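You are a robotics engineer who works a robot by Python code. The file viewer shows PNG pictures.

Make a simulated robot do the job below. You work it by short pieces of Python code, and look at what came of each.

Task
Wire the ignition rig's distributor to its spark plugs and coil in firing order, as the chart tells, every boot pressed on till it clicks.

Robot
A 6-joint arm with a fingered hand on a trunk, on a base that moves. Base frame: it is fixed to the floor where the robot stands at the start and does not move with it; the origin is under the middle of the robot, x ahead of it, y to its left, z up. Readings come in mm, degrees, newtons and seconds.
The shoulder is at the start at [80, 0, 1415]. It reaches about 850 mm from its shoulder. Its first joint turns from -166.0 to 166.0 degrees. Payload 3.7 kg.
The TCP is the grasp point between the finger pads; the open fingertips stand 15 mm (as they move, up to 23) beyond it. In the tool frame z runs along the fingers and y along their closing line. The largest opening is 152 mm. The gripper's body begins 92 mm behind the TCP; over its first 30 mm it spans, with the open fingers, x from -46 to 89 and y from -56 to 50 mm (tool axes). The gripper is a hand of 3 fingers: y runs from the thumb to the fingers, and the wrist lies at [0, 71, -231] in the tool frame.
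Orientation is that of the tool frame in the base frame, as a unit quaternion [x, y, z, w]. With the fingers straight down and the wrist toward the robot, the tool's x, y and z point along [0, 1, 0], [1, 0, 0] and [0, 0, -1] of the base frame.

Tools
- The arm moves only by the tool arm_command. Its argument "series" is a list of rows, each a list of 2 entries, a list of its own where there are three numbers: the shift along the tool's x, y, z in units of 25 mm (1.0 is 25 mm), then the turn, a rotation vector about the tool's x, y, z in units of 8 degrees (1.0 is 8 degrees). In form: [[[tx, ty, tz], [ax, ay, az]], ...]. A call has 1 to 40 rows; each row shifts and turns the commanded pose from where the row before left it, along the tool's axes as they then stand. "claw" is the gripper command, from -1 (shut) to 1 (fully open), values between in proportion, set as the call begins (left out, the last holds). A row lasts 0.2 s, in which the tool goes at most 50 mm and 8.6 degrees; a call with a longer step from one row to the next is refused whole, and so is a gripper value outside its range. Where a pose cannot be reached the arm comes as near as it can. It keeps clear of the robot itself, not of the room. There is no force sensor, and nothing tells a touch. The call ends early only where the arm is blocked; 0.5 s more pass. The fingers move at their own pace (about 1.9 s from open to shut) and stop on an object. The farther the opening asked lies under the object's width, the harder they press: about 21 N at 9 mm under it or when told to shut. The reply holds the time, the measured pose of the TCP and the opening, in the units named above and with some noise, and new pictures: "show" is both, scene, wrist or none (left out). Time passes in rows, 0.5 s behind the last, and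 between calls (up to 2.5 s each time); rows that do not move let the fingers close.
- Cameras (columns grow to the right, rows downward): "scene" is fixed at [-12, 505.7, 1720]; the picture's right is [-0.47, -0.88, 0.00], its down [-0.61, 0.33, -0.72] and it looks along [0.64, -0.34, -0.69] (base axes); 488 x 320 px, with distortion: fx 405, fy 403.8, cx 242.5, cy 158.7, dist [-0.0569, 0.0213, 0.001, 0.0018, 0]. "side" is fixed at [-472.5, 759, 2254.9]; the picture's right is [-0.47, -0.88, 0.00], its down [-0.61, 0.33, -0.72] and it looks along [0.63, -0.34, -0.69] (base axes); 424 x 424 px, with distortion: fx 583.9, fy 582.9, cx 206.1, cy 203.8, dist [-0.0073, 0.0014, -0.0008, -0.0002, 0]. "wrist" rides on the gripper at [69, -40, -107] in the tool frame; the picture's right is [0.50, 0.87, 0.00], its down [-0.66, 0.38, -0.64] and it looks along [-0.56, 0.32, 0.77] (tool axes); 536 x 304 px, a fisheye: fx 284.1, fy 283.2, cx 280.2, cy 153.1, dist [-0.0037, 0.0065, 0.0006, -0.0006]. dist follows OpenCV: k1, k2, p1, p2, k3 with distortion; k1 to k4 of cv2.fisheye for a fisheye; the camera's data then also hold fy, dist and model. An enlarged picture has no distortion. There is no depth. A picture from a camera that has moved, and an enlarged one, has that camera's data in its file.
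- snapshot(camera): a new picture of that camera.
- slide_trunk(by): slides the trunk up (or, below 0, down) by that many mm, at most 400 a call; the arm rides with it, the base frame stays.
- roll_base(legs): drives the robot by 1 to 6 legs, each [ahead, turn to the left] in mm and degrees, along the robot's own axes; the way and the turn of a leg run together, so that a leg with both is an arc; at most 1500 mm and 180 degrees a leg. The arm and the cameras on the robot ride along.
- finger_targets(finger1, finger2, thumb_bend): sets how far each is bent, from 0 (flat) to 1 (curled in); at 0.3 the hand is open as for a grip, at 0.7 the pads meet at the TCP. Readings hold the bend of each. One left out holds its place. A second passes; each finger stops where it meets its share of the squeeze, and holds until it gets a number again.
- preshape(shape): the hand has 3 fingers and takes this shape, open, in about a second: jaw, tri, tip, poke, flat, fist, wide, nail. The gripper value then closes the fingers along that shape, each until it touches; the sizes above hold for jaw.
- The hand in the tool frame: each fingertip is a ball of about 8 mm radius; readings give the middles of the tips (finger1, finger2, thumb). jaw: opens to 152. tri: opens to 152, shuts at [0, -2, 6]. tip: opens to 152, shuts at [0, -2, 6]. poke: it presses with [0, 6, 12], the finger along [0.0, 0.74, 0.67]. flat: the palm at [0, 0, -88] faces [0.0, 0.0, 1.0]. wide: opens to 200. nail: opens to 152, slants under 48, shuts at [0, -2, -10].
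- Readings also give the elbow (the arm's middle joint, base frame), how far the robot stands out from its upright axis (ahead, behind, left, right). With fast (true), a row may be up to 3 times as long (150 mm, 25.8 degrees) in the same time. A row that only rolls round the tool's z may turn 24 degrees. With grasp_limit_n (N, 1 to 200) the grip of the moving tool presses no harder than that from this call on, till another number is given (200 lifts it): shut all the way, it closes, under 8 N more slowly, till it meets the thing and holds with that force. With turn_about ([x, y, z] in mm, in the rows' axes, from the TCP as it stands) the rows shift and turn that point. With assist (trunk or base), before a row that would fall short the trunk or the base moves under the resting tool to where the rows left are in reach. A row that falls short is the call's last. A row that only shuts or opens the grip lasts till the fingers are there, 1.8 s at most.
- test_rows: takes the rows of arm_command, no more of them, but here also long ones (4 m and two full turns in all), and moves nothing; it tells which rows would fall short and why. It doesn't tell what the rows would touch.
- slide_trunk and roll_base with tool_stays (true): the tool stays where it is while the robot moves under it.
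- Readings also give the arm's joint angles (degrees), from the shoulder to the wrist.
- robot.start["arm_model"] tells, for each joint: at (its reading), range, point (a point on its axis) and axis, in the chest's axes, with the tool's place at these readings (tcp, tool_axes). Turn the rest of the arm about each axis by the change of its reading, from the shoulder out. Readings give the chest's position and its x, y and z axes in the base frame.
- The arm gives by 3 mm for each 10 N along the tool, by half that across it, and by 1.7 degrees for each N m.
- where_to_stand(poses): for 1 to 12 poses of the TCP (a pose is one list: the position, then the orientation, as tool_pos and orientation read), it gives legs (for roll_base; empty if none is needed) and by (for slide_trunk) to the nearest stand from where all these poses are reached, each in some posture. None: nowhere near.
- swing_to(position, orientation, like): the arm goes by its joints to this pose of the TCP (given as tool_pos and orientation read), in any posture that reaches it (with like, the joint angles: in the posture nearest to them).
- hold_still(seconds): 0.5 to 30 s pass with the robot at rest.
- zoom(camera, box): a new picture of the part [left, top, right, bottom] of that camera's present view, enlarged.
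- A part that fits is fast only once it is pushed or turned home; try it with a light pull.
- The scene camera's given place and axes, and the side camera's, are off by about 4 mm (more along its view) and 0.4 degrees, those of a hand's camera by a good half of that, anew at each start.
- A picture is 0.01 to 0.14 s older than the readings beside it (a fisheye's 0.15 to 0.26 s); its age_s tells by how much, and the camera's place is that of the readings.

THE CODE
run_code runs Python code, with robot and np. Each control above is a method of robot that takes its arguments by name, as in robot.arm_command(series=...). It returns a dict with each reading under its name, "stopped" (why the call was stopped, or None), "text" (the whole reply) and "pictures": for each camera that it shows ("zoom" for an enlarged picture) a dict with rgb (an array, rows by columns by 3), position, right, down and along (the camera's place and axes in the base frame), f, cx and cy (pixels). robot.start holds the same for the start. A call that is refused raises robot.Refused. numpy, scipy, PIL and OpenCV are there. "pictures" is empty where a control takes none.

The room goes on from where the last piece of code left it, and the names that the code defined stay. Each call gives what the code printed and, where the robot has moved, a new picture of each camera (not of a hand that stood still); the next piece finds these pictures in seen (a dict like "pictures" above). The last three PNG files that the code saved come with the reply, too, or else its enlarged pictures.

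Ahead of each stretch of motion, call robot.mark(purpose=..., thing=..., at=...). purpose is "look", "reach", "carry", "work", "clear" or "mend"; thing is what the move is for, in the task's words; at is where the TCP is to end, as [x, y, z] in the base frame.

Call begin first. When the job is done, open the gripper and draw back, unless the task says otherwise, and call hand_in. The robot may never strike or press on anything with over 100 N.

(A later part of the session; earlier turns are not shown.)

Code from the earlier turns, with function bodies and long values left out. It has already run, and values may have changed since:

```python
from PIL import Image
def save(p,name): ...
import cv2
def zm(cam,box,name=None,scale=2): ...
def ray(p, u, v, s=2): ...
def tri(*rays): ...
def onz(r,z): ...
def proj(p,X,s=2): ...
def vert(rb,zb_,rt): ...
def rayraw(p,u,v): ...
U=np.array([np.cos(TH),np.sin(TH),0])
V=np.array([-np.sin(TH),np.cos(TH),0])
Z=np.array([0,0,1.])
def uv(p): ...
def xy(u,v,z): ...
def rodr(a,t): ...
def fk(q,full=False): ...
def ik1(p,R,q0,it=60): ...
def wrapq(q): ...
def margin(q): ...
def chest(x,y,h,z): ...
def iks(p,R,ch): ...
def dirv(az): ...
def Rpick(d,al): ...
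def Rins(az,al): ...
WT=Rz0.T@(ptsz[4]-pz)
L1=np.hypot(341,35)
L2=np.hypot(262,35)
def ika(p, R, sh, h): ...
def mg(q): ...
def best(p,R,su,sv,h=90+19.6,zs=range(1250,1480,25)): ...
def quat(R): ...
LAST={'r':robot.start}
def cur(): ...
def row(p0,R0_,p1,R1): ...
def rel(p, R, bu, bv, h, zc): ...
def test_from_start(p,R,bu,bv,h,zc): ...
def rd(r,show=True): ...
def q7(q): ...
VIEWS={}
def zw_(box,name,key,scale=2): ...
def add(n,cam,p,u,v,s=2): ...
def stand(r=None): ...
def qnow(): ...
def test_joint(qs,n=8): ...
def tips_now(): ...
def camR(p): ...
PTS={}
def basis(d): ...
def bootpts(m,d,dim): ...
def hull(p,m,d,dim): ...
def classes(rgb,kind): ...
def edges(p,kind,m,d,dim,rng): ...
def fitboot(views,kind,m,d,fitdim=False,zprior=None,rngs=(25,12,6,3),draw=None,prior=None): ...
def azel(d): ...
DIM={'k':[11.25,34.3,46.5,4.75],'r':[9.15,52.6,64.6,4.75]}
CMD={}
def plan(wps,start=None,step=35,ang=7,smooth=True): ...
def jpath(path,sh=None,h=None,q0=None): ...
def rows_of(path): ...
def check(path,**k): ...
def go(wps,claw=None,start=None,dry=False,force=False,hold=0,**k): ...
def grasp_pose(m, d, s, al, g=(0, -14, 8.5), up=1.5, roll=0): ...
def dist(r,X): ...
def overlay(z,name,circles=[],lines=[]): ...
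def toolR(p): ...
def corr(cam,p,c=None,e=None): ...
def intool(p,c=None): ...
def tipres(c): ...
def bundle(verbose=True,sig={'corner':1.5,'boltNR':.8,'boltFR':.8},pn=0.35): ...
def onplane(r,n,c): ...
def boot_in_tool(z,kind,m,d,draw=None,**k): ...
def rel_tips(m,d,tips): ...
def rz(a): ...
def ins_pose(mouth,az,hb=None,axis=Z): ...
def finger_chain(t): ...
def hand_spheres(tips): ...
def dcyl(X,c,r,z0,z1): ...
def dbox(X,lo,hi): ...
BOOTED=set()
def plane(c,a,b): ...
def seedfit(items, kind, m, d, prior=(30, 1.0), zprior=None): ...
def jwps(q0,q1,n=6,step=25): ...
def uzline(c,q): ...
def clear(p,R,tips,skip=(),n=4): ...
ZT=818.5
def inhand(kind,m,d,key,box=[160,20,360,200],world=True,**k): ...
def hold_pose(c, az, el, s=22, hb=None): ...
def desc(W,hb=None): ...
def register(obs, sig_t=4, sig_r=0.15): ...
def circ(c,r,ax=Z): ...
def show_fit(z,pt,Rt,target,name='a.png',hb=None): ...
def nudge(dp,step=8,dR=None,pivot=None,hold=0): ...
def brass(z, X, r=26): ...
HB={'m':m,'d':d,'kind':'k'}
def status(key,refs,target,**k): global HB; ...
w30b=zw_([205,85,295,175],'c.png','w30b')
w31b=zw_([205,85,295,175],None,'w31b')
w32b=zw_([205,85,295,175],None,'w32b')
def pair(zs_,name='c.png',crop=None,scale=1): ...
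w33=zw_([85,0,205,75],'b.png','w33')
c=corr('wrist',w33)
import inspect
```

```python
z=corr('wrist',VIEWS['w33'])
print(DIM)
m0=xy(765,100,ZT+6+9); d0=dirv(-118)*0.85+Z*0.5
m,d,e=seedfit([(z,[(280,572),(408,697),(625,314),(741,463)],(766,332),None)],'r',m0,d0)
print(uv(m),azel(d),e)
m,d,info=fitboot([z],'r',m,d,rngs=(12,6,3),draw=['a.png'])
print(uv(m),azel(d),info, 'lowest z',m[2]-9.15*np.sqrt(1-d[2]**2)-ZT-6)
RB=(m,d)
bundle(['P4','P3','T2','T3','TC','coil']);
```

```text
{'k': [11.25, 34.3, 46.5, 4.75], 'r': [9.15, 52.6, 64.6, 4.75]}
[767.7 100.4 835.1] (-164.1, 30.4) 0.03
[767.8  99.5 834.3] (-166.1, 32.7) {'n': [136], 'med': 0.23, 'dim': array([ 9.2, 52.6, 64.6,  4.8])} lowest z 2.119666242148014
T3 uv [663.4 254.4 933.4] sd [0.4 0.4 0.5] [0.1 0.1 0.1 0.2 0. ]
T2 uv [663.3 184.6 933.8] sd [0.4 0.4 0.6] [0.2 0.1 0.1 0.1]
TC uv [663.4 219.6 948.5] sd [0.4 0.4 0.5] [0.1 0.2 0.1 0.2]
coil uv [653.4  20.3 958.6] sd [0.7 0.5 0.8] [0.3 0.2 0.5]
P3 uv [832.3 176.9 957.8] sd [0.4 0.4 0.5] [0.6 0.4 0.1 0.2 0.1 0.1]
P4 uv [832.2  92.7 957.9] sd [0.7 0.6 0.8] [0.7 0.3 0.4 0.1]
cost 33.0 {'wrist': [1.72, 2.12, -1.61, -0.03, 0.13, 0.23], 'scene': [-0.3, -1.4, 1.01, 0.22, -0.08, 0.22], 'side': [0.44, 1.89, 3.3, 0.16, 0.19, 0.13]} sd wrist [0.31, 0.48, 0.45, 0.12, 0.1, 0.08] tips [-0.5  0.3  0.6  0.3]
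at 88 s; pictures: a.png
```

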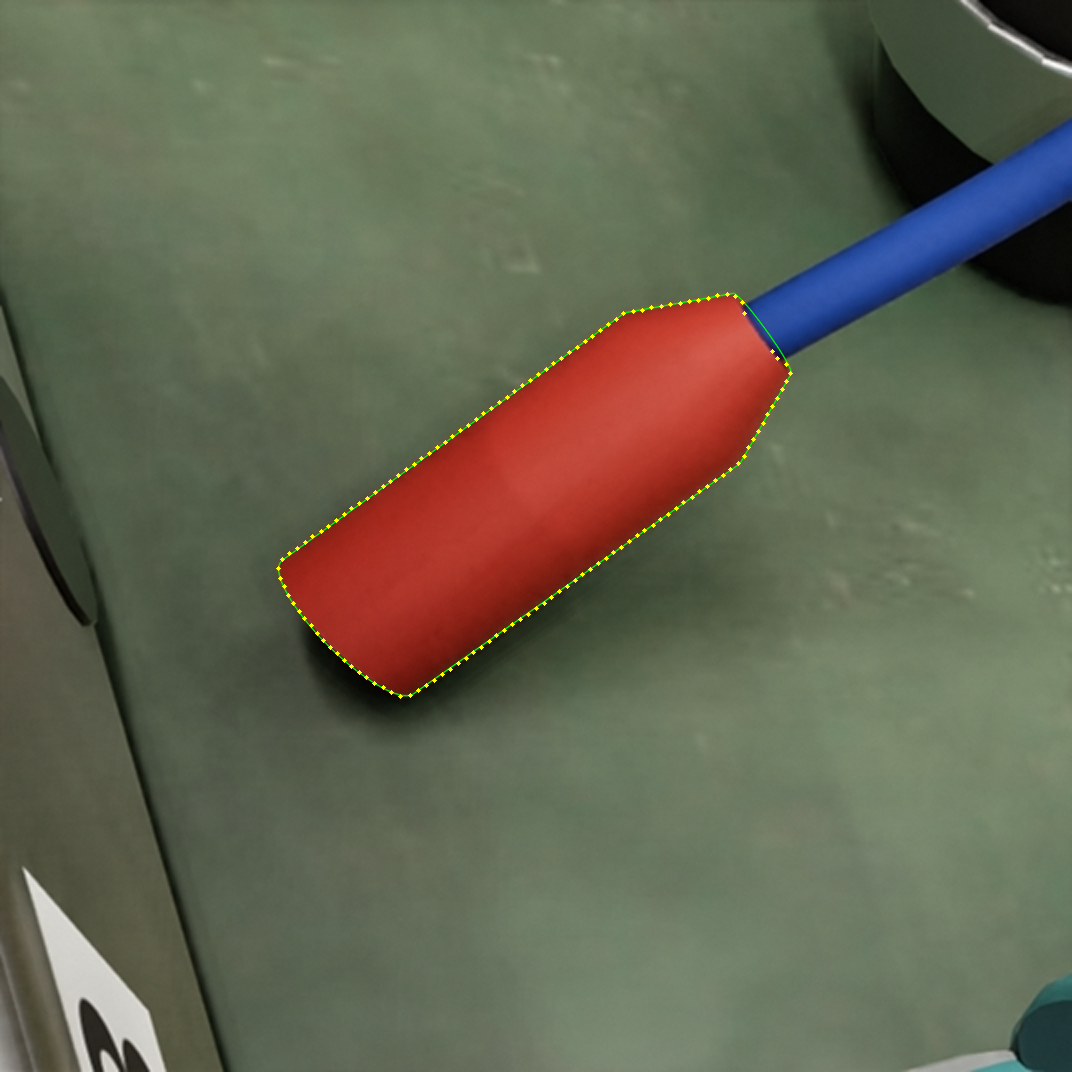

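```python
print({k:uv(v).round(1).tolist() for k,v in PTS.items()})
m,d=RB
def tips_of(b1,b3,b2=None):
    b2=b1 if b2 is None else b2
    r=lambda b:84-187*(b-0.3)
    return [[0.866*r(b1),0.5*r(b1),6],[-0.866*r(b2),0.5*r(b2),6],[0,-r(b3),6]]
print(LAST['r']['fingertips'],LAST['r']['bend'])
sh,h=stand(); shm=sh-V*240
for al in (22,):
  for s in (38,):
    p,R=grasp_pose(m,d,s,al,(0,-13.5,7),0)
    print(uv(p),azel(R[:,2]),[q.round() for q in ika(p,R,sh,h)],[q.round() for q in ika(p,R,shm,h)],clear(p,R,tips_of(.686,.535)))
    hb={'m':R.T@(m-p)+np.array([0,6,0]),'d':R.T@d,'kind':'r'}
    for az in range(-120,121,15):
        p2,R2=ins_pose(PTS['P4']-Z*32,az,hb)
        a=ika(p2,R2,sh,h); b=ika(p2,R2,shm,h)
        print(az,a[0].round() if a else None,round(margin(a[0])) if a else None,b[0].round() if b else None,round(margin(b[0])) if b else None,clear(p2,R2,tips_of(.686,.70),skip=('P4',),n=2))
```

```text
{'T1': [628.5, 219.5, 933.8], 'T3': [663.4, 254.4, 933.4], 'T4': [698.3, 219.6, 933.5], 'T2': [663.3, 184.6, 933.8], 'TC': [663.4, 219.6, 948.5], 'coil': [653.4, 20.3, 958.6], 'boltNR': [579.1, -45.1, 832.0], 'P1': [833.0, 346.1, 956.9], 'P2': [833.0, 261.6, 957.4], 'P3': [832.3, 176.9, 957.8], 'P4': [832.2, 92.7, 957.9], 'boltFR': [938.2, -45.4, 831.9], 'corner': [506.7, -483.1, 817.1], 'db_m': [550.9, -311.4, 830.4], 'db_n': [598.3, -309.8, 829.5], 'er_n': [617.8, -338.6, 826.1], 'eb_n': [623.6, -365.5, 831.9], 'cr_n': [681.4, -333.9, 834.2], 'er_m': [581.9, -391.9, 836.3], 'dr_m': [557.2, -264.4, 827.3], 'nk_n': [840.0, 226.4, 922.8]}
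[[10.8, 6.2, 6.7], [-11.5, 7.4, 7.1], [0.1, -24.0, 10.2]] [0.67, 0.67, 0.65]
[734.8 105.3 861.7] (-166.1, -79.3) [array([ 100.,   24.,   68.,  -41.,  -85., -114.]), array([100.,  24.,  68., 139.,  85.,  66.])] [array([  69.,   31.,   55.,  -39., -101.,  -88.]), array([ 69.,  31.,  55., 141., 101.,  92.])] {'block': 5.7, 'board': 20.9, 'P4': 26.3, 'table': 26.9}
-120 None None None None {'P3': -3.5, 'P3hex': 10.1}
-105 None None None None {'P3': -8.5, 'P3hex': 11.8}
-90 [  83.   24.   59.  -74.  -57. -169.] 3 None None {'P3': 11.6, 'P4hex': 16.7}
-75 [ 85.  13.  77. 115.  42.  -5.] 13 [  54.   34.   43.  -77.  -68. -157.] 15 {'P4hex': 16.7, 'P3': 21.6}
-60 [ 92.   4.  88. 138.  26. -31.] 26 [ 55.  19.  68. 108.  55.   7.] 0 {'P4hex': 16.7, 'P3': 20.4}
-45 [102.  -1.  94.  18. -21.  85.] 53 [ 59.   8.  83. 119.  40.  -9.] 15 {'P4hex': 16.7, 'P3': 22.2}
-30 [114.  -1.  95.  58. -39.  43.] 50 [ 66.   1.  93. -34. -24. 140.] 32 {'P4hex': 16.7, 'block': 28.0}
-15 [124.   3.  90.  69. -62.  27.] 40 [ 77.  -4.  97.  30. -24.  73.] 50 {'P4hex': 16.7, 'block': 28.0}
0 [131.  11.  80.  73. -82.  18.] 33 [ 90.  -3.  97.  61. -44.  38.] 50 {'P4hex': 16.7, 'block': 27.9}
15 [134.  22.  63.  72. -98.   7.] 17 [100.   2.  91.  70. -67.  25.] 48 {'P4hex': 16.7, 'block': 27.7}
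30 [ 135.   39.   32.   65. -107.  -12.] 8 [106.  11.  80.  73. -87.  16.] 28 {'P4hex': 16.7, 'block': 27.6}
45 None None [ 109.   22.   63.   72. -102.    6.] 13 {'P4hex': 16.7, 'block': 27.7}
60 None None [ 109.   39.   31.   63. -110.  -14.] 5 {'P4hex': 16.7, 'block': 27.8}
75 None None None None {'P4hex': 16.7, 'cover': 21.1}
90 None None None None {'chart': -22.7, 'cover': 10.9}
105 None None None None {'chart': -77.1, 'cover': 3.6}
120 None None None None {'cover': 3.4, 'P4hex': 16.7}
at 88 s; pictures: none, as the robot has not moved
```

```python
print(L1,L2,WT)
print(robot.start['text'][:2500])
print(LAST['r']['text'][:1500])
z=zw_([300,0,536,140],'a.png','w35')
s=robot.snapshot(camera='wrist')['pictures']['wrist']; Image.fromarray(np.asarray(s['rgb']).astype(np.uint8)).resize((1072,608),Image.LANCZOS).save('b.png')
```

```text
342.79148180781857 264.3274484422683 [  -0.1   70.7 -230.5]
time_s: 0.0
tool_pos: [520.1, -297.5, 1039.2]
orientation: [0.707, 0.708, 0.0, 0.002]
gripper_width: 151.9
shape: jaw
bend: [0.3, 0.3, 0.3]
fingertips: [[72.6, 43.2, 6.3], [-73.4, 41.5, 6.5], [-0.1, -83.8, 5.3]]
joint angles: [30.3, 72.6, 0.0, 8.4, -21.0, -115.2, -33.4]
elbow: [368.2, -170.4, 1344.3]
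trunk travel left (down, up): [-775.0, 65.0]
robot x, y, heading: [-0.8, -2.5, -0.0]
stands out: [650.0, 268.0, 304.0, 383.0]
chest position: [-0.2, -0.9, 1413.6]
chest axes: [[1.0, 0.0, 0.0], [0.0, 1.0, 0.0001], [0.0, -0.0001, 1.0]]
time_s: 87.3
tool_pos: [578.5, 450.8, 939.1]
orientation: [-0.512, 0.717, -0.278, -0.382]
gripper_width: 17.8
shape: fingers
bend: [0.67, 0.67, 0.65]
fingertips: [[10.8, 6.2, 6.7], [-11.5, 7.4, 7.1], [0.1, -24.0, 10.2]]
joint angles: [68.8, 33.0, 0.0, 47.3, -62.4, -100.1, -140.8]
elbow: [389.5, 483.9, 1147.0]
joints allow a turn about the tool's z of: [20.0, -30.0]
trunk travel left (down, up): [-774.0, 66.0]
robot x, y, heading: [258.9, 263.8, 111.5]
stands out: [302.0, 268.0, 304.0, 488.0]
chest position: [259.6, 265.2, 1413.0]
chest axes: [[-0.367, 0.9302, -0.0005], [-0.9302, -0.367, 0.0007], [0.0005, 0.0007, 1.0]]
at 88 s; pictures: a.png, b.png
```

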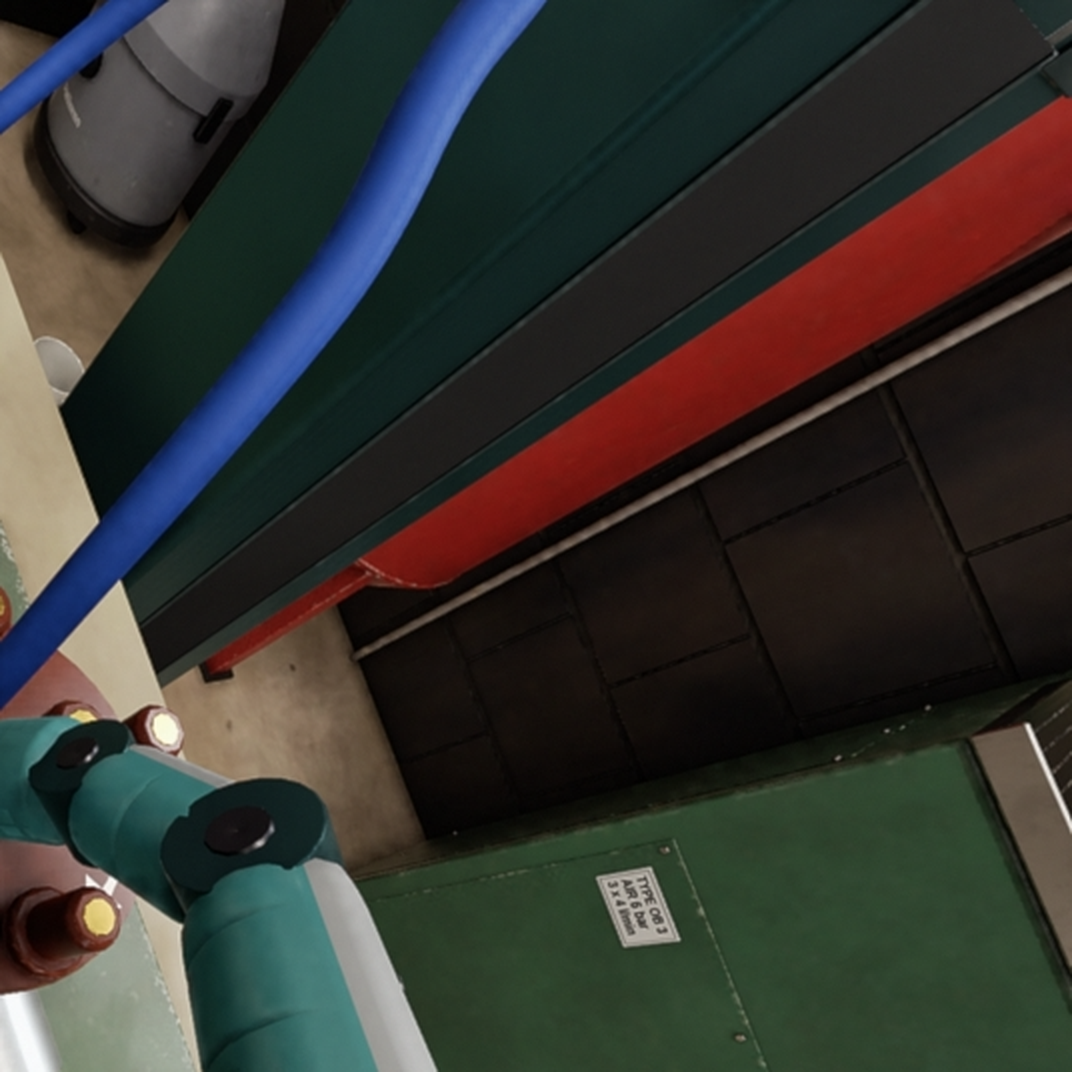

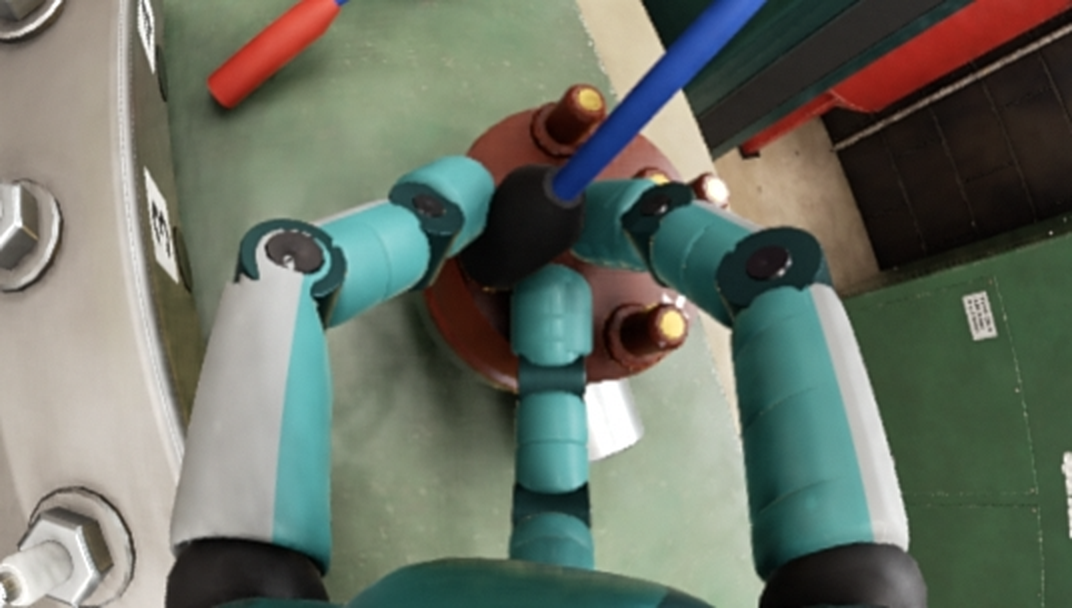

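```python
def bluemask(z):
    im=np.asarray(z['rgb'],float); return (im[...,2]>im[...,0]*1.35+8)&(im[...,2]>im[...,1]*1.22+4)
from scipy.ndimage import distance_transform_edt as edt, maximum_filter
def cable3d(z,pts,cam='wrist'):
    c=corr(cam,z); mk=cv2.resize(bluemask(z).astype(np.float32),None,fx=2,fy=2)>0.5; D=edt(mk); o=[]
    for a,b in pts:
        w=D[max(b-8,0):b+9,max(a-8,0):a+9]; i,j=np.unravel_index(w.argmax(),w.shape); a2,b2=max(a-8,0)+j,max(b-8,0)+i
        dz=c['f']*2*3.5/max(w.max()-0.3,1); oo,dd=ray(c,a2,b2); o.append(oo+dd*dz/(dd@c['along']))
    return np.array(o)
C=cable3d(VIEWS['w34'],[(610,450),(650,400),(720,320),(790,220),(850,120),(880,40),(910,15),(860,28),(800,65),(740,103),(670,157),(600,215),(520,280),(450,322)])
print(uv(C).round())
def armpts(q,sh,h):
    C=rz(h); c=sh-C@np.array([80,0,0.]); p,R,pts,ax=fk(q,True); return c+pts@C.T
print(uv(armpts(qnow(),*stand())).round(),uv(np.array(LAST['r']['elbow'])))
p,R=grasp_pose(*RB,38,22,(0,-13.5,7),0)
for dv in (0,-120,-240,-330):
  for dz in (0,60):
    s_=sh+V*dv+Z*dz; q=ika(p,R,s_,h)
    if q: print(dv,dz,q[0].round(),uv(armpts(q[0],s_,h))[[2,4]].round().tolist())
```

```text
[[ 682.  209.  945.]
 [ 677.  204.  981.]
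 [ 680.  203. 1013.]
 [ 667.  189. 1026.]
 [ 649.  174. 1036.]
 [ 651.  167. 1044.]
 [ 541.   83. 1036.]
 [ 632.  148. 1040.]
 [ 615.  122. 1024.]
 [ 642.  135. 1016.]
 [ 626.  100.  981.]
 [ 629.   80.  946.]
 [ 692.  127.  945.]
 [ 716.  110.  900.]]
[[ 331.  243. 1511.]
 [ 331.  243. 1413.]
 [ 529.  327. 1146.]
 [ 599.  357. 1097.]
 [ 761.  426. 1067.]
 [ 768.  363. 1038.]] [ 529.3  325.2 1147. ]
0 0 [ 100.   24.   68.  -41.  -85. -114.] [[499.0, 220.0, 1115.0], [759.0, 184.0, 1088.0]]
0 60 [ 100.   27.   49.  -43.  -74. -104.] [[516.0, 217.0, 1185.0], [759.0, 184.0, 1088.0]]
-120 0 [  84.   24.   68.  -41.  -96. -102.] [[499.0, 147.0, 1115.0], [759.0, 184.0, 1088.0]]
-120 60 [ 84.  27.  49. -41. -84. -92.] [[516.0, 149.0, 1186.0], [759.0, 184.0, 1088.0]]
-240 0 [  69.   31.   55.  -39. -101.  -88.] [[521.0, 83.0, 1139.0], [759.0, 184.0, 1088.0]]
-240 60 [ 69.  39.  25. -38. -84. -74.] [[555.0, 98.0, 1231.0], [759.0, 184.0, 1088.0]]
-330 0 [ 60.  45.  28. -35. -96. -72.] [[556.0, 56.0, 1198.0], [759.0, 184.0, 1088.0]]
at 88 s; pictures: none, as the robot has not moved
```

```python
p,R=cur()
pg,Rg=grasp_pose(*RB,35,23,(0,-13.5,7),0)
print(clear(pg,Rg,tips_of(.686,.535)))
p1=p+R@np.array([0,3,-8.]); p2=p+R@np.array([0,4,-40.])+Z*8
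for hu,hz in ((790,1000),(800,990),(770,1010)):
    ph=xy(hu,uv(pg)[1]+240,hz); q=ika(ph,Rg,sh,h); print(hu,hz,q[0].round(),clear(ph,Rg,tips_of(.686,.535)))
ph=xy(790,uv(pg)[1]+240,1000)
W=[(p1,R,10),(p2,R,20),(ph,Rg,25)]
path=go(W,dry=True)
for a,b in path: print(uv(a).round(),clear(a,b,tips_of(.686,.535),skip=('T4',),n=2))
```

```text
{'block': 4.1, 'board': 19.5, 'table': 25.5, 'P4': 25.7}
790 1000 [  71.   42.   66.  -43. -115. -103.] {'P1': 37.6, 'chart': 44.0, 'P2': 54.3, 'P1hex': 62.9}
800 990 [  72.   43.   60.  -42. -112. -101.] {'P1': 24.0, 'P2': 43.9, 'chart': 44.0, 'P1hex': 50.6}
770 1010 [  70.   38.   74.  -45. -119. -107.] {'chart': 44.0, 'P1': 57.9, 'P2': 71.4, 'P1hex': 79.7}
rows 12 nan 0 min [  67.   33.   43.  -62. -115. -141.] max [  71.   43.   66.  -43. -100. -103.] end [  71.   42.   66.  -43. -115. -103.] maxstep 5.0
[696. 231. 939.] {'cap': 2.0, 'TC': 4.5}
[700. 239. 946.] {'cap': 10.9, 'TC': 13.2}
[706. 249. 957.] {'cap': 24.0, 'T3': 24.5}
[715. 260. 967.] {'T3': 37.5, 'cap': 38.3}
[723. 270. 973.] {'chart': 44.0, 'P2': 47.8}
[731. 279. 976.] {'chart': 44.0, 'P2': 50.7}
[740. 289. 980.] {'chart': 44.0, 'P2': 51.9}
[748. 298. 983.] {'chart': 44.0, 'P1': 48.2}
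[756. 308. 986.] {'chart': 44.0, 'P1': 46.1}
[765. 317. 990.] {'P1': 43.2, 'chart': 44.0}
[773. 327. 993.] {'P1': 39.8, 'chart': 44.0}
[782. 336. 997.] {'P1': 38.9, 'chart': 44.0}
[ 790.  346. 1000.] {'P1': 37.6, 'chart': 44.0}
at 88 s; pictures: scene, wrist, side
```

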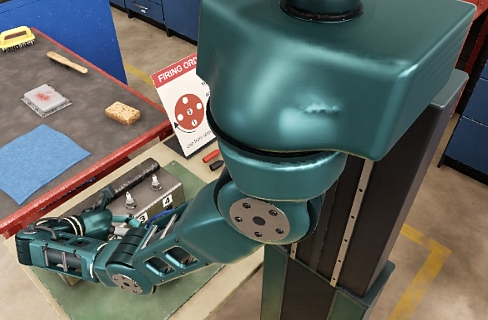

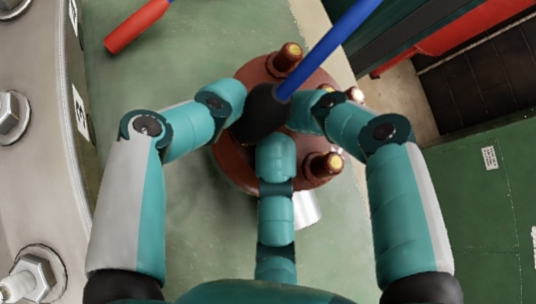

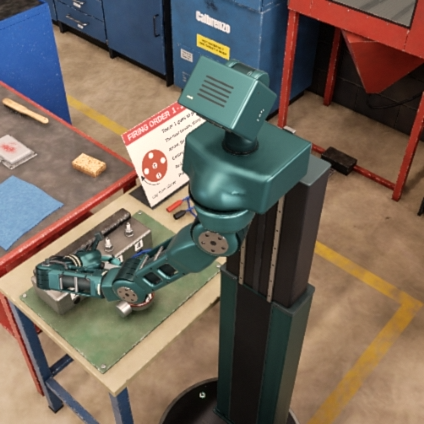

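```python
Rh=Rpick(dirv(azel(RB[1])[0]),0)
ph=xy(785,uv(pg)[1]+240,1000); print(ika(ph,Rh,sh,h)[0].round(),clear(ph,Rh,tips_of(.686,.535)))
robot.mark(purpose='clear',thing='black boot on tower 4',at=p2.round().tolist())
rd(robot.finger_targets(thumb_bend=0.545))
go([(p1,R,10),(p2,R,20),(ph,Rh,25)])
zw_([0,0,536,304],'a.png','w36')
```

```text
[  70.   34.   82.  -44. -114. -102.] {'P1': 41.9, 'chart': 44.0, 'P2': 56.6, 'P1hex': 65.8}
t 88.5 stop None pos [577.7, 451.4, 940.4] uv [695.6 231.5 940.4] q [68.8, 33.0, 0.0, 47.5, -62.5, -100.4, -141.1] bend [0.68, 0.69, 0.54] tips [[9.7, 5.9, 6.2], [-10.4, 6.4, 5.9], [0.1, -45.7, 9.5]] w 37.7 chest [257.2, 265.4, 1413.1] base [258.9, 263.8, 111.5]
rows 13 nan 0 min [  67.   33.   43.  -63. -114. -141.] max [  71.   39.   81.  -44. -100. -102.] end [  71.   34.   81.  -44. -114. -102.] maxstep 5.0
t 91.4 stop None pos [624.3, 590.8, 1000.8] uv [ 786.3  347.1 1000.8] q [70.4, 34.2, 0.0, 81.3, -44.1, -113.7, -101.8] bend [0.68, 0.68, 0.54] tips [[10.8, 6.1, 7.2], [-10.4, 6.4, 5.9], [-0.4, -39.8, 6.2]] w 31.4 chest [257.8, 265.5, 1414.1] base [258.9, 263.8, 111.5]
   err uv [1.31, 1.27, 0.8] rot(tool) [0.03, -0.11, -0.33]
at 91 s; pictures: scene, wrist, side, a.png
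```

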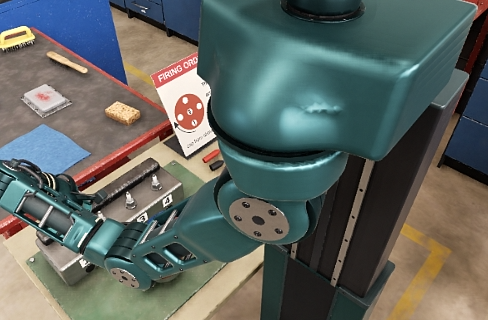

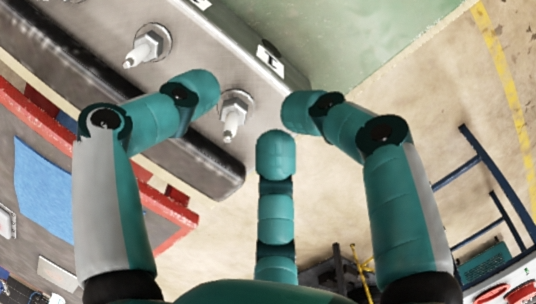

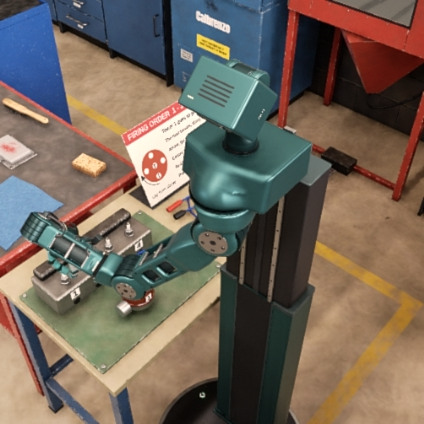

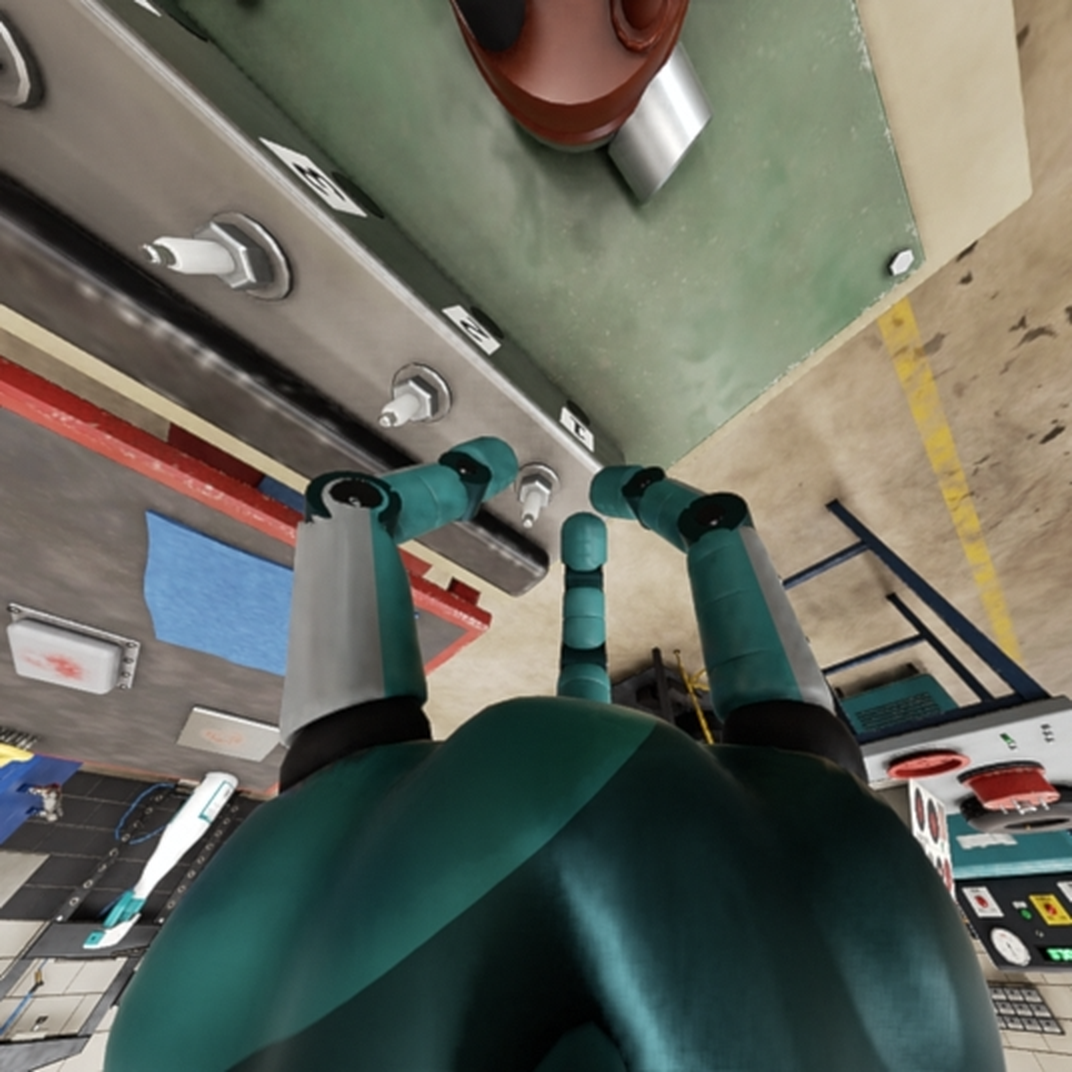

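```python
print(LAST['r']['elbow'])
robot.mark(purpose='reach',thing='red boot of the lead on tower 4',at=pg.round().tolist())
rd(robot.roll_base(legs=[[-240,0]]))
print(uv(stand()[0]),stand()[1])
zw_([0,0,536,304],'a.png','w37'); zs1=zm('scene',[130,140,330,300],'b.png'); zs2=zm('side',[70,170,270,350],'c.png')
```

```text
[395.2, 486.2, 1150.5]
t 93.8 stop None pos [712.5, 366.4, 1000.5] uv [ 794.1  106.2 1000.5] q [70.5, 34.2, 0.0, 81.2, -44.1, -113.7, -101.9] bend [0.68, 0.68, 0.54] tips [[10.8, 6.1, 7.2], [-10.4, 6.4, 5.9], [-0.4, -39.8, 6.2]] w 31.4 chest [347.0, 39.5, 1413.7] base [348.9, 37.2, 111.5]
[ 337.3    0.8 1413.7] 111.6343761759223
at 94 s; pictures: scene, wrist, side, a.png, b.png, c.png
```

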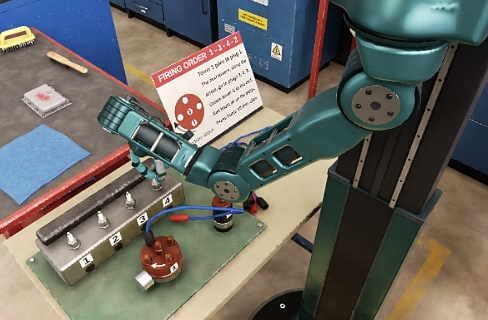

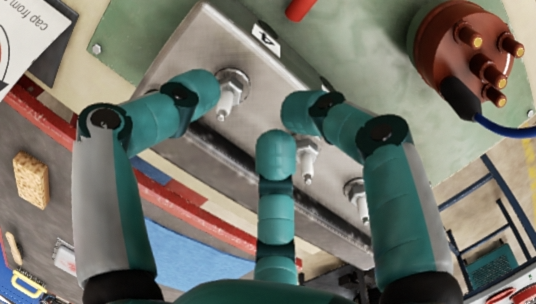

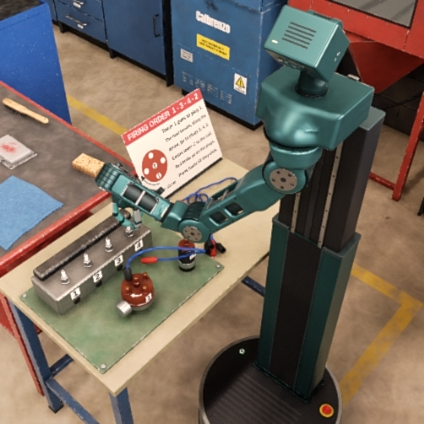

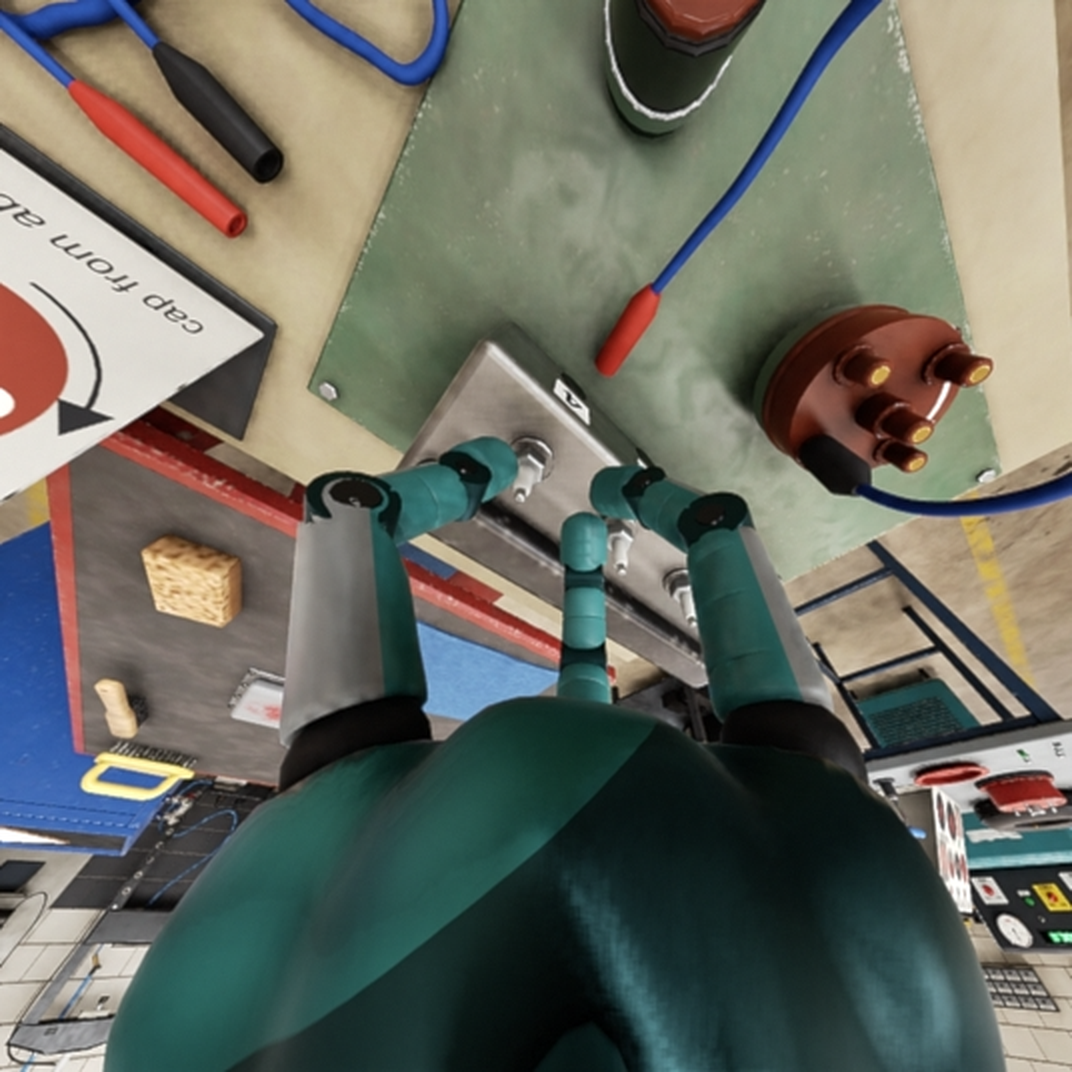

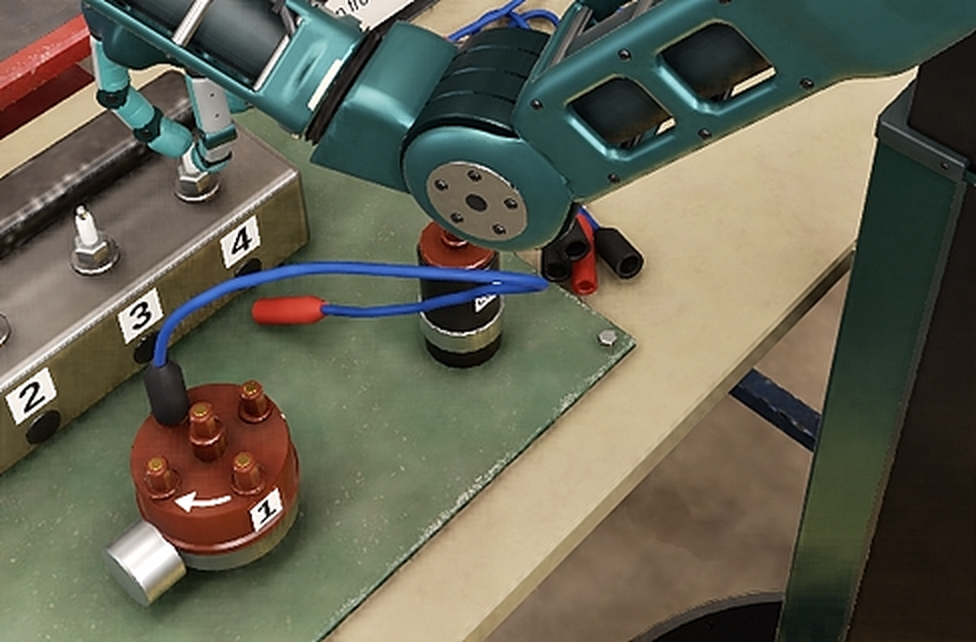

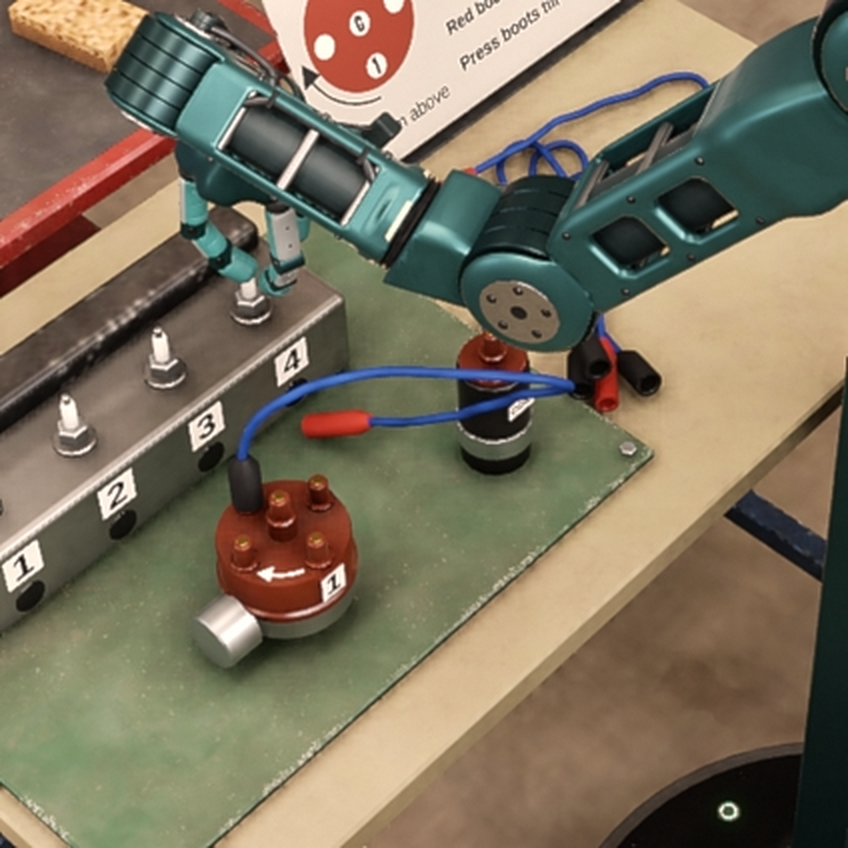

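```python
z=zw_([250,-40,350,60],None,'w38') if False else None
try:
    z=zw_([255,0,345,40],'a.png','w38')
except Exception as e: print(e)
zs=zm('scene',[160,195,220,235],None)
m,d,info=fitboot([corr('wrist',VIEWS['w37']),corr('wrist',VIEWS['w38']),corr('scene',zs)],'r',*RB,rngs=(20,12,6,3),draw=['c.png','a.png','b.png'])
print(uv(m),azel(d),info)
```

```text
[768.2 102.3 837.8] (-164.3, 31.4) {'n': [124, 85, 115], 'med': 0.39, 'dim': array([ 9.2, 52.6, 64.6,  4.8])}
at 94 s; pictures: c.png, a.png, b.png
```

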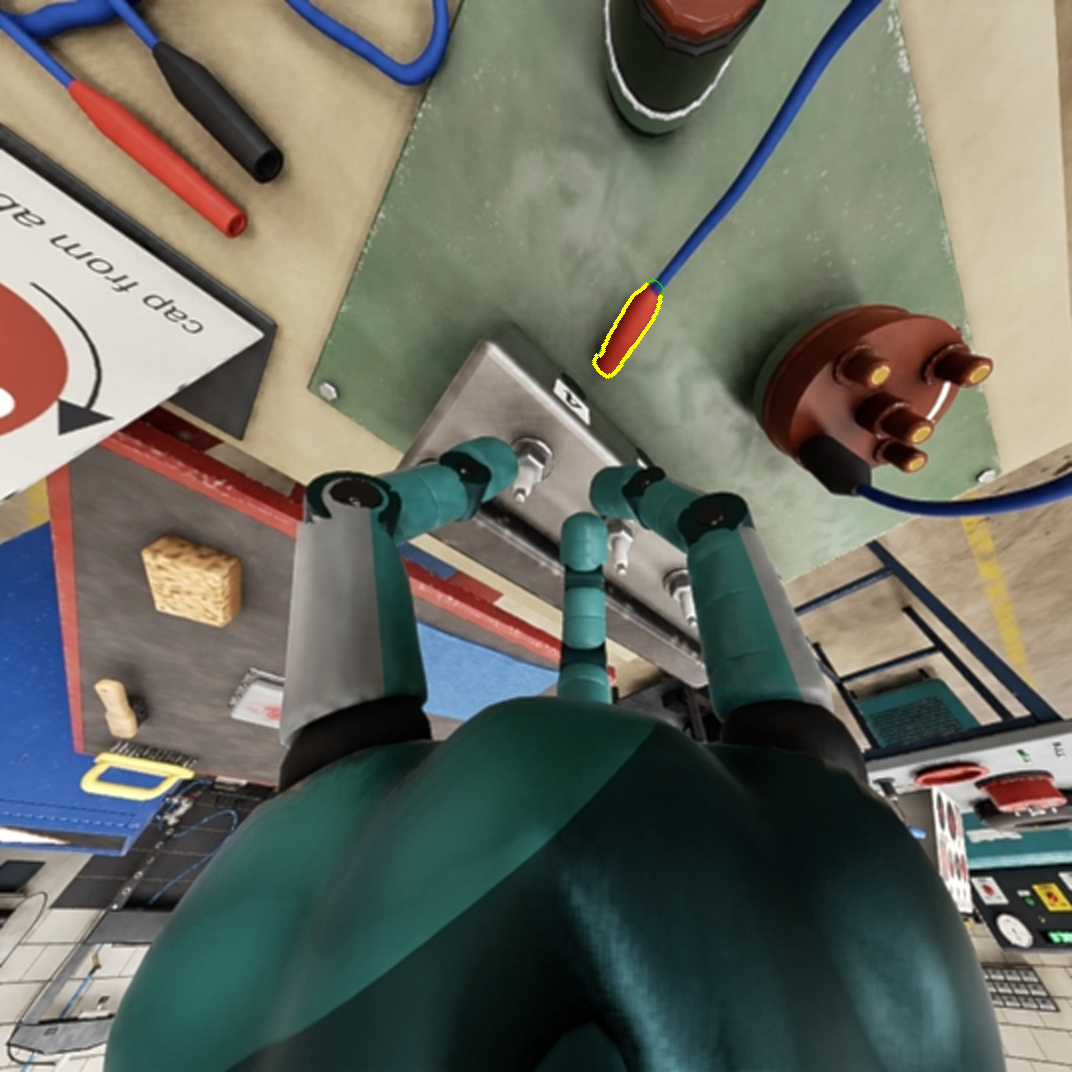

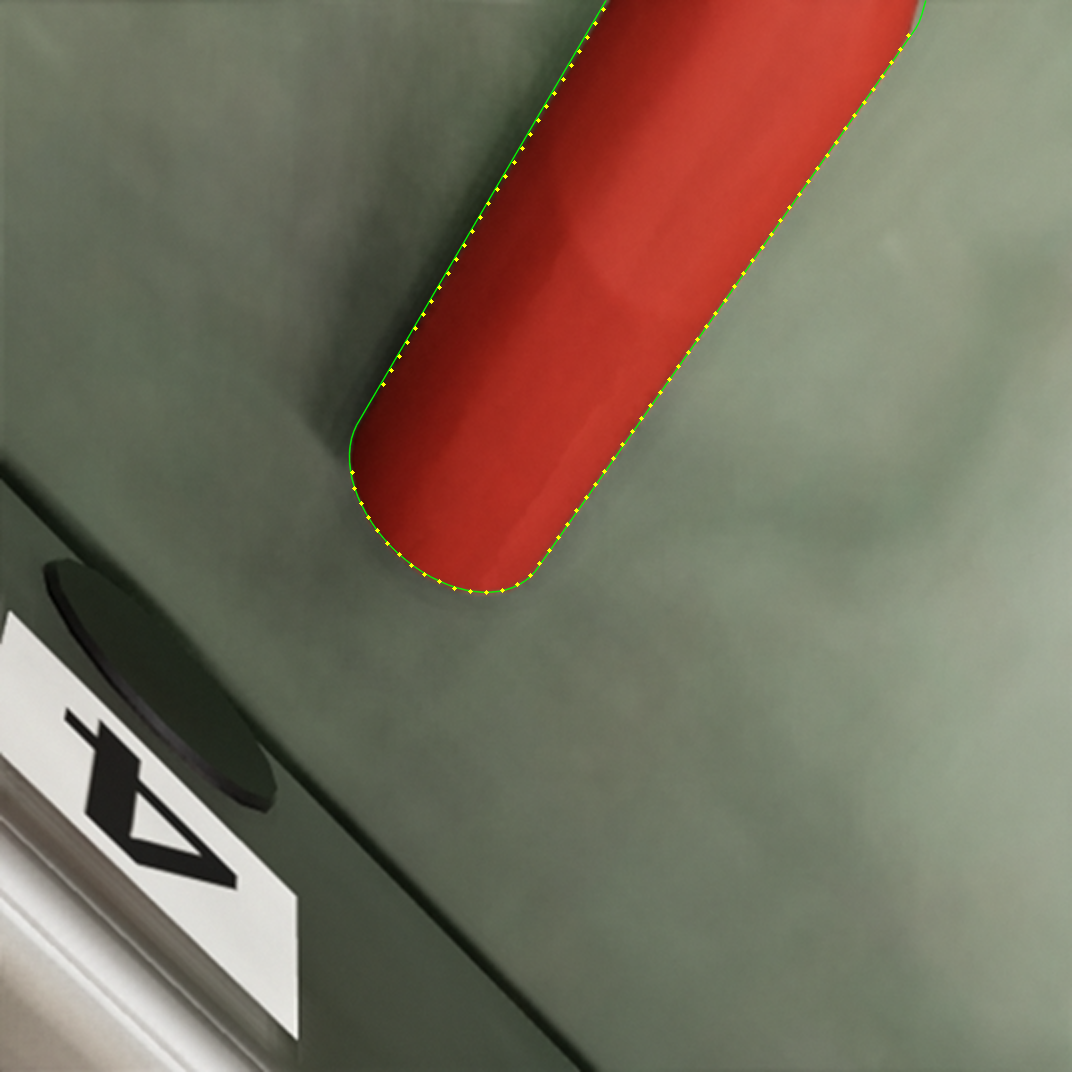

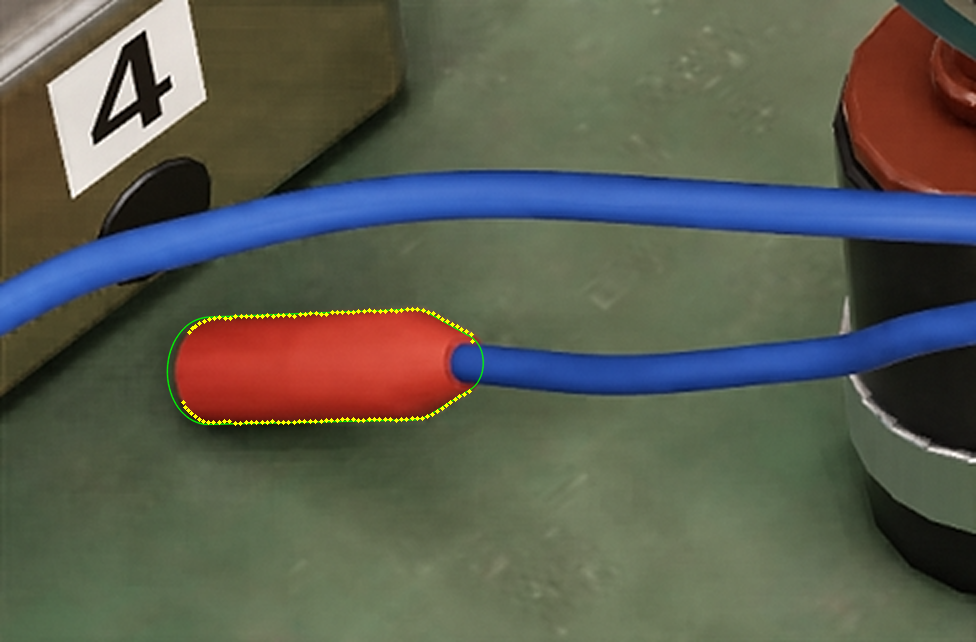

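```python
z=VIEWS['w37']
pt,Rt=register([(z,n,*brass(z,PTS[n])[0]) for n in ('T1','T2','T3','TC')]) if False else (None,None)
m,d,info=fitboot([corr('wrist',VIEWS['w37']),corr('wrist',VIEWS['w38']),corr('scene',zs)],'r',m-Z*4,d,rngs=(12,6,3))
RB=(xy(768,101,834),d)
pg,Rg=grasp_pose(*RB,37,24,(0,-15,7),0)
pp=pg+Z*38-U*2
W=[(xy(738,uv(pg)[1],965),Rg,30),(pp,Rg,22)]
path=go(W,dry=True)
print([list(clear(a,b,LAST['r']['fingertips'],n=1).items())[0] for a,b in path], clear(pg,Rg,LAST['r']['fingertips']))
```

```text
rows 6 nan 0 min [  68.   26.   73.  -44. -116. -103.] max [  70.   34.   82.  -41. -108.  -94.] end [  68.   26.   73.  -41. -108.  -94.] maxstep 3.0
TEST: would fall short: row 2 (row 2: joint 5 at its end (1 is at the shoulder); short by 22.0 mm and 3.0 degrees; another posture of the arm reaches the last pose; with assist the robot looks for a place from which the rows are in reach)
Traceback (most recent call last):
  File "code90", line 9, in <module>
    print([list(clear(a,b,LAST['r']['fingertips'],n=1).items())[0] for a,b in path], clear(pg,Rg,LAST['r']['fingertips']))
                                                                              ^^^^
TypeError: 'NoneType' object is not iterable
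at 94 s; pictures: scene, wrist, side
```

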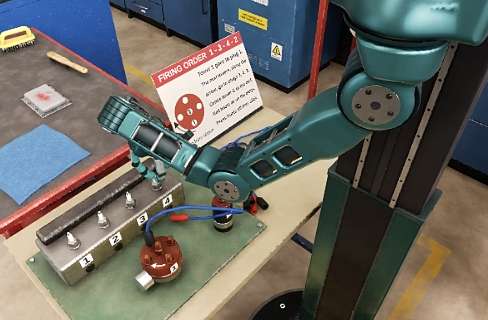

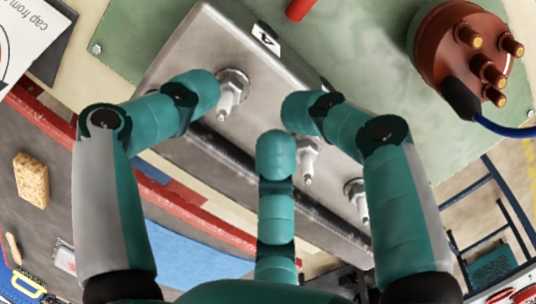

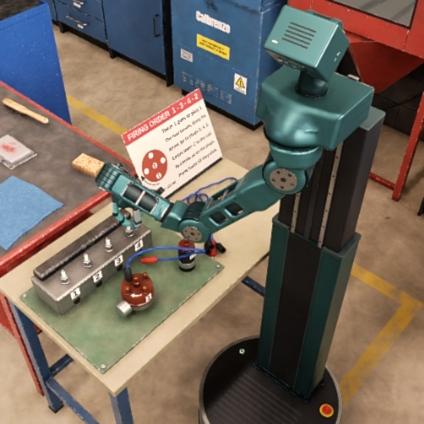

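```python
W=[(xy(742,uv(pg)[1],960),Rh,30),(pp,Rg,22)]
path=go(W,dry=True)
cl=[list(clear(a,b,LAST['r']['fingertips'],n=1).items())[0] for a,b in path]; print(cl, clear(pg,Rg,LAST['r']['fingertips']))
if min(c[1] for c in cl)>4:
    go(W)
    z=zw_([200,0,400,170],None,'w39')
    m,d,info=fitboot([corr('wrist',z)],'r',*RB,rngs=(25,12,6,3),draw=['a.png'])
    print(uv(m),azel(d),info)
```

```text
rows 6 nan 0 min [  68.   24.   73.  -44. -114. -102.] max [  70.   34.   87.  -41. -108.  -94.] end [  68.   26.   73.  -41. -108.  -94.] maxstep 6.0
[('P4', 39.8), ('P4', 43.6), ('chart', 44.0), ('chart', 44.0), ('block', 37.7), ('block', 28.7), ('block', 22.7)] {'block': 10.4, 'board': 20.0, 'table': 26.0, 'coil': 26.7}
rows 6 nan 0 min [  68.   24.   73.  -44. -114. -102.] max [  70.   34.   87.  -41. -108.  -94.] end [  68.   26.   73.  -41. -108.  -94.] maxstep 6.0
t 95.6 stop None pos [654.8, 346.4, 898.1] uv [733.1 106.7 898.1] q [67.8, 26.0, 0.0, 72.8, -40.8, -108.1, -93.9] bend [0.68, 0.68, 0.54] tips [[10.8, 6.1, 7.2], [-10.4, 6.4, 5.9], [-0.4, -39.8, 6.2]] w 31.4 chest [347.6, 39.4, 1413.6] base [348.9, 37.2, 111.5]
   err uv [0.66, -0.46, -0.11] rot(tool) [0.09, 0.23, 0.19]
[767.5 101.2 833.3] (-164.2, 32.6) {'n': [112], 'med': 0.18, 'dim': array([ 9.2, 52.6, 64.6,  4.8])}
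at 96 s; pictures: scene, wrist, side, a.png
```

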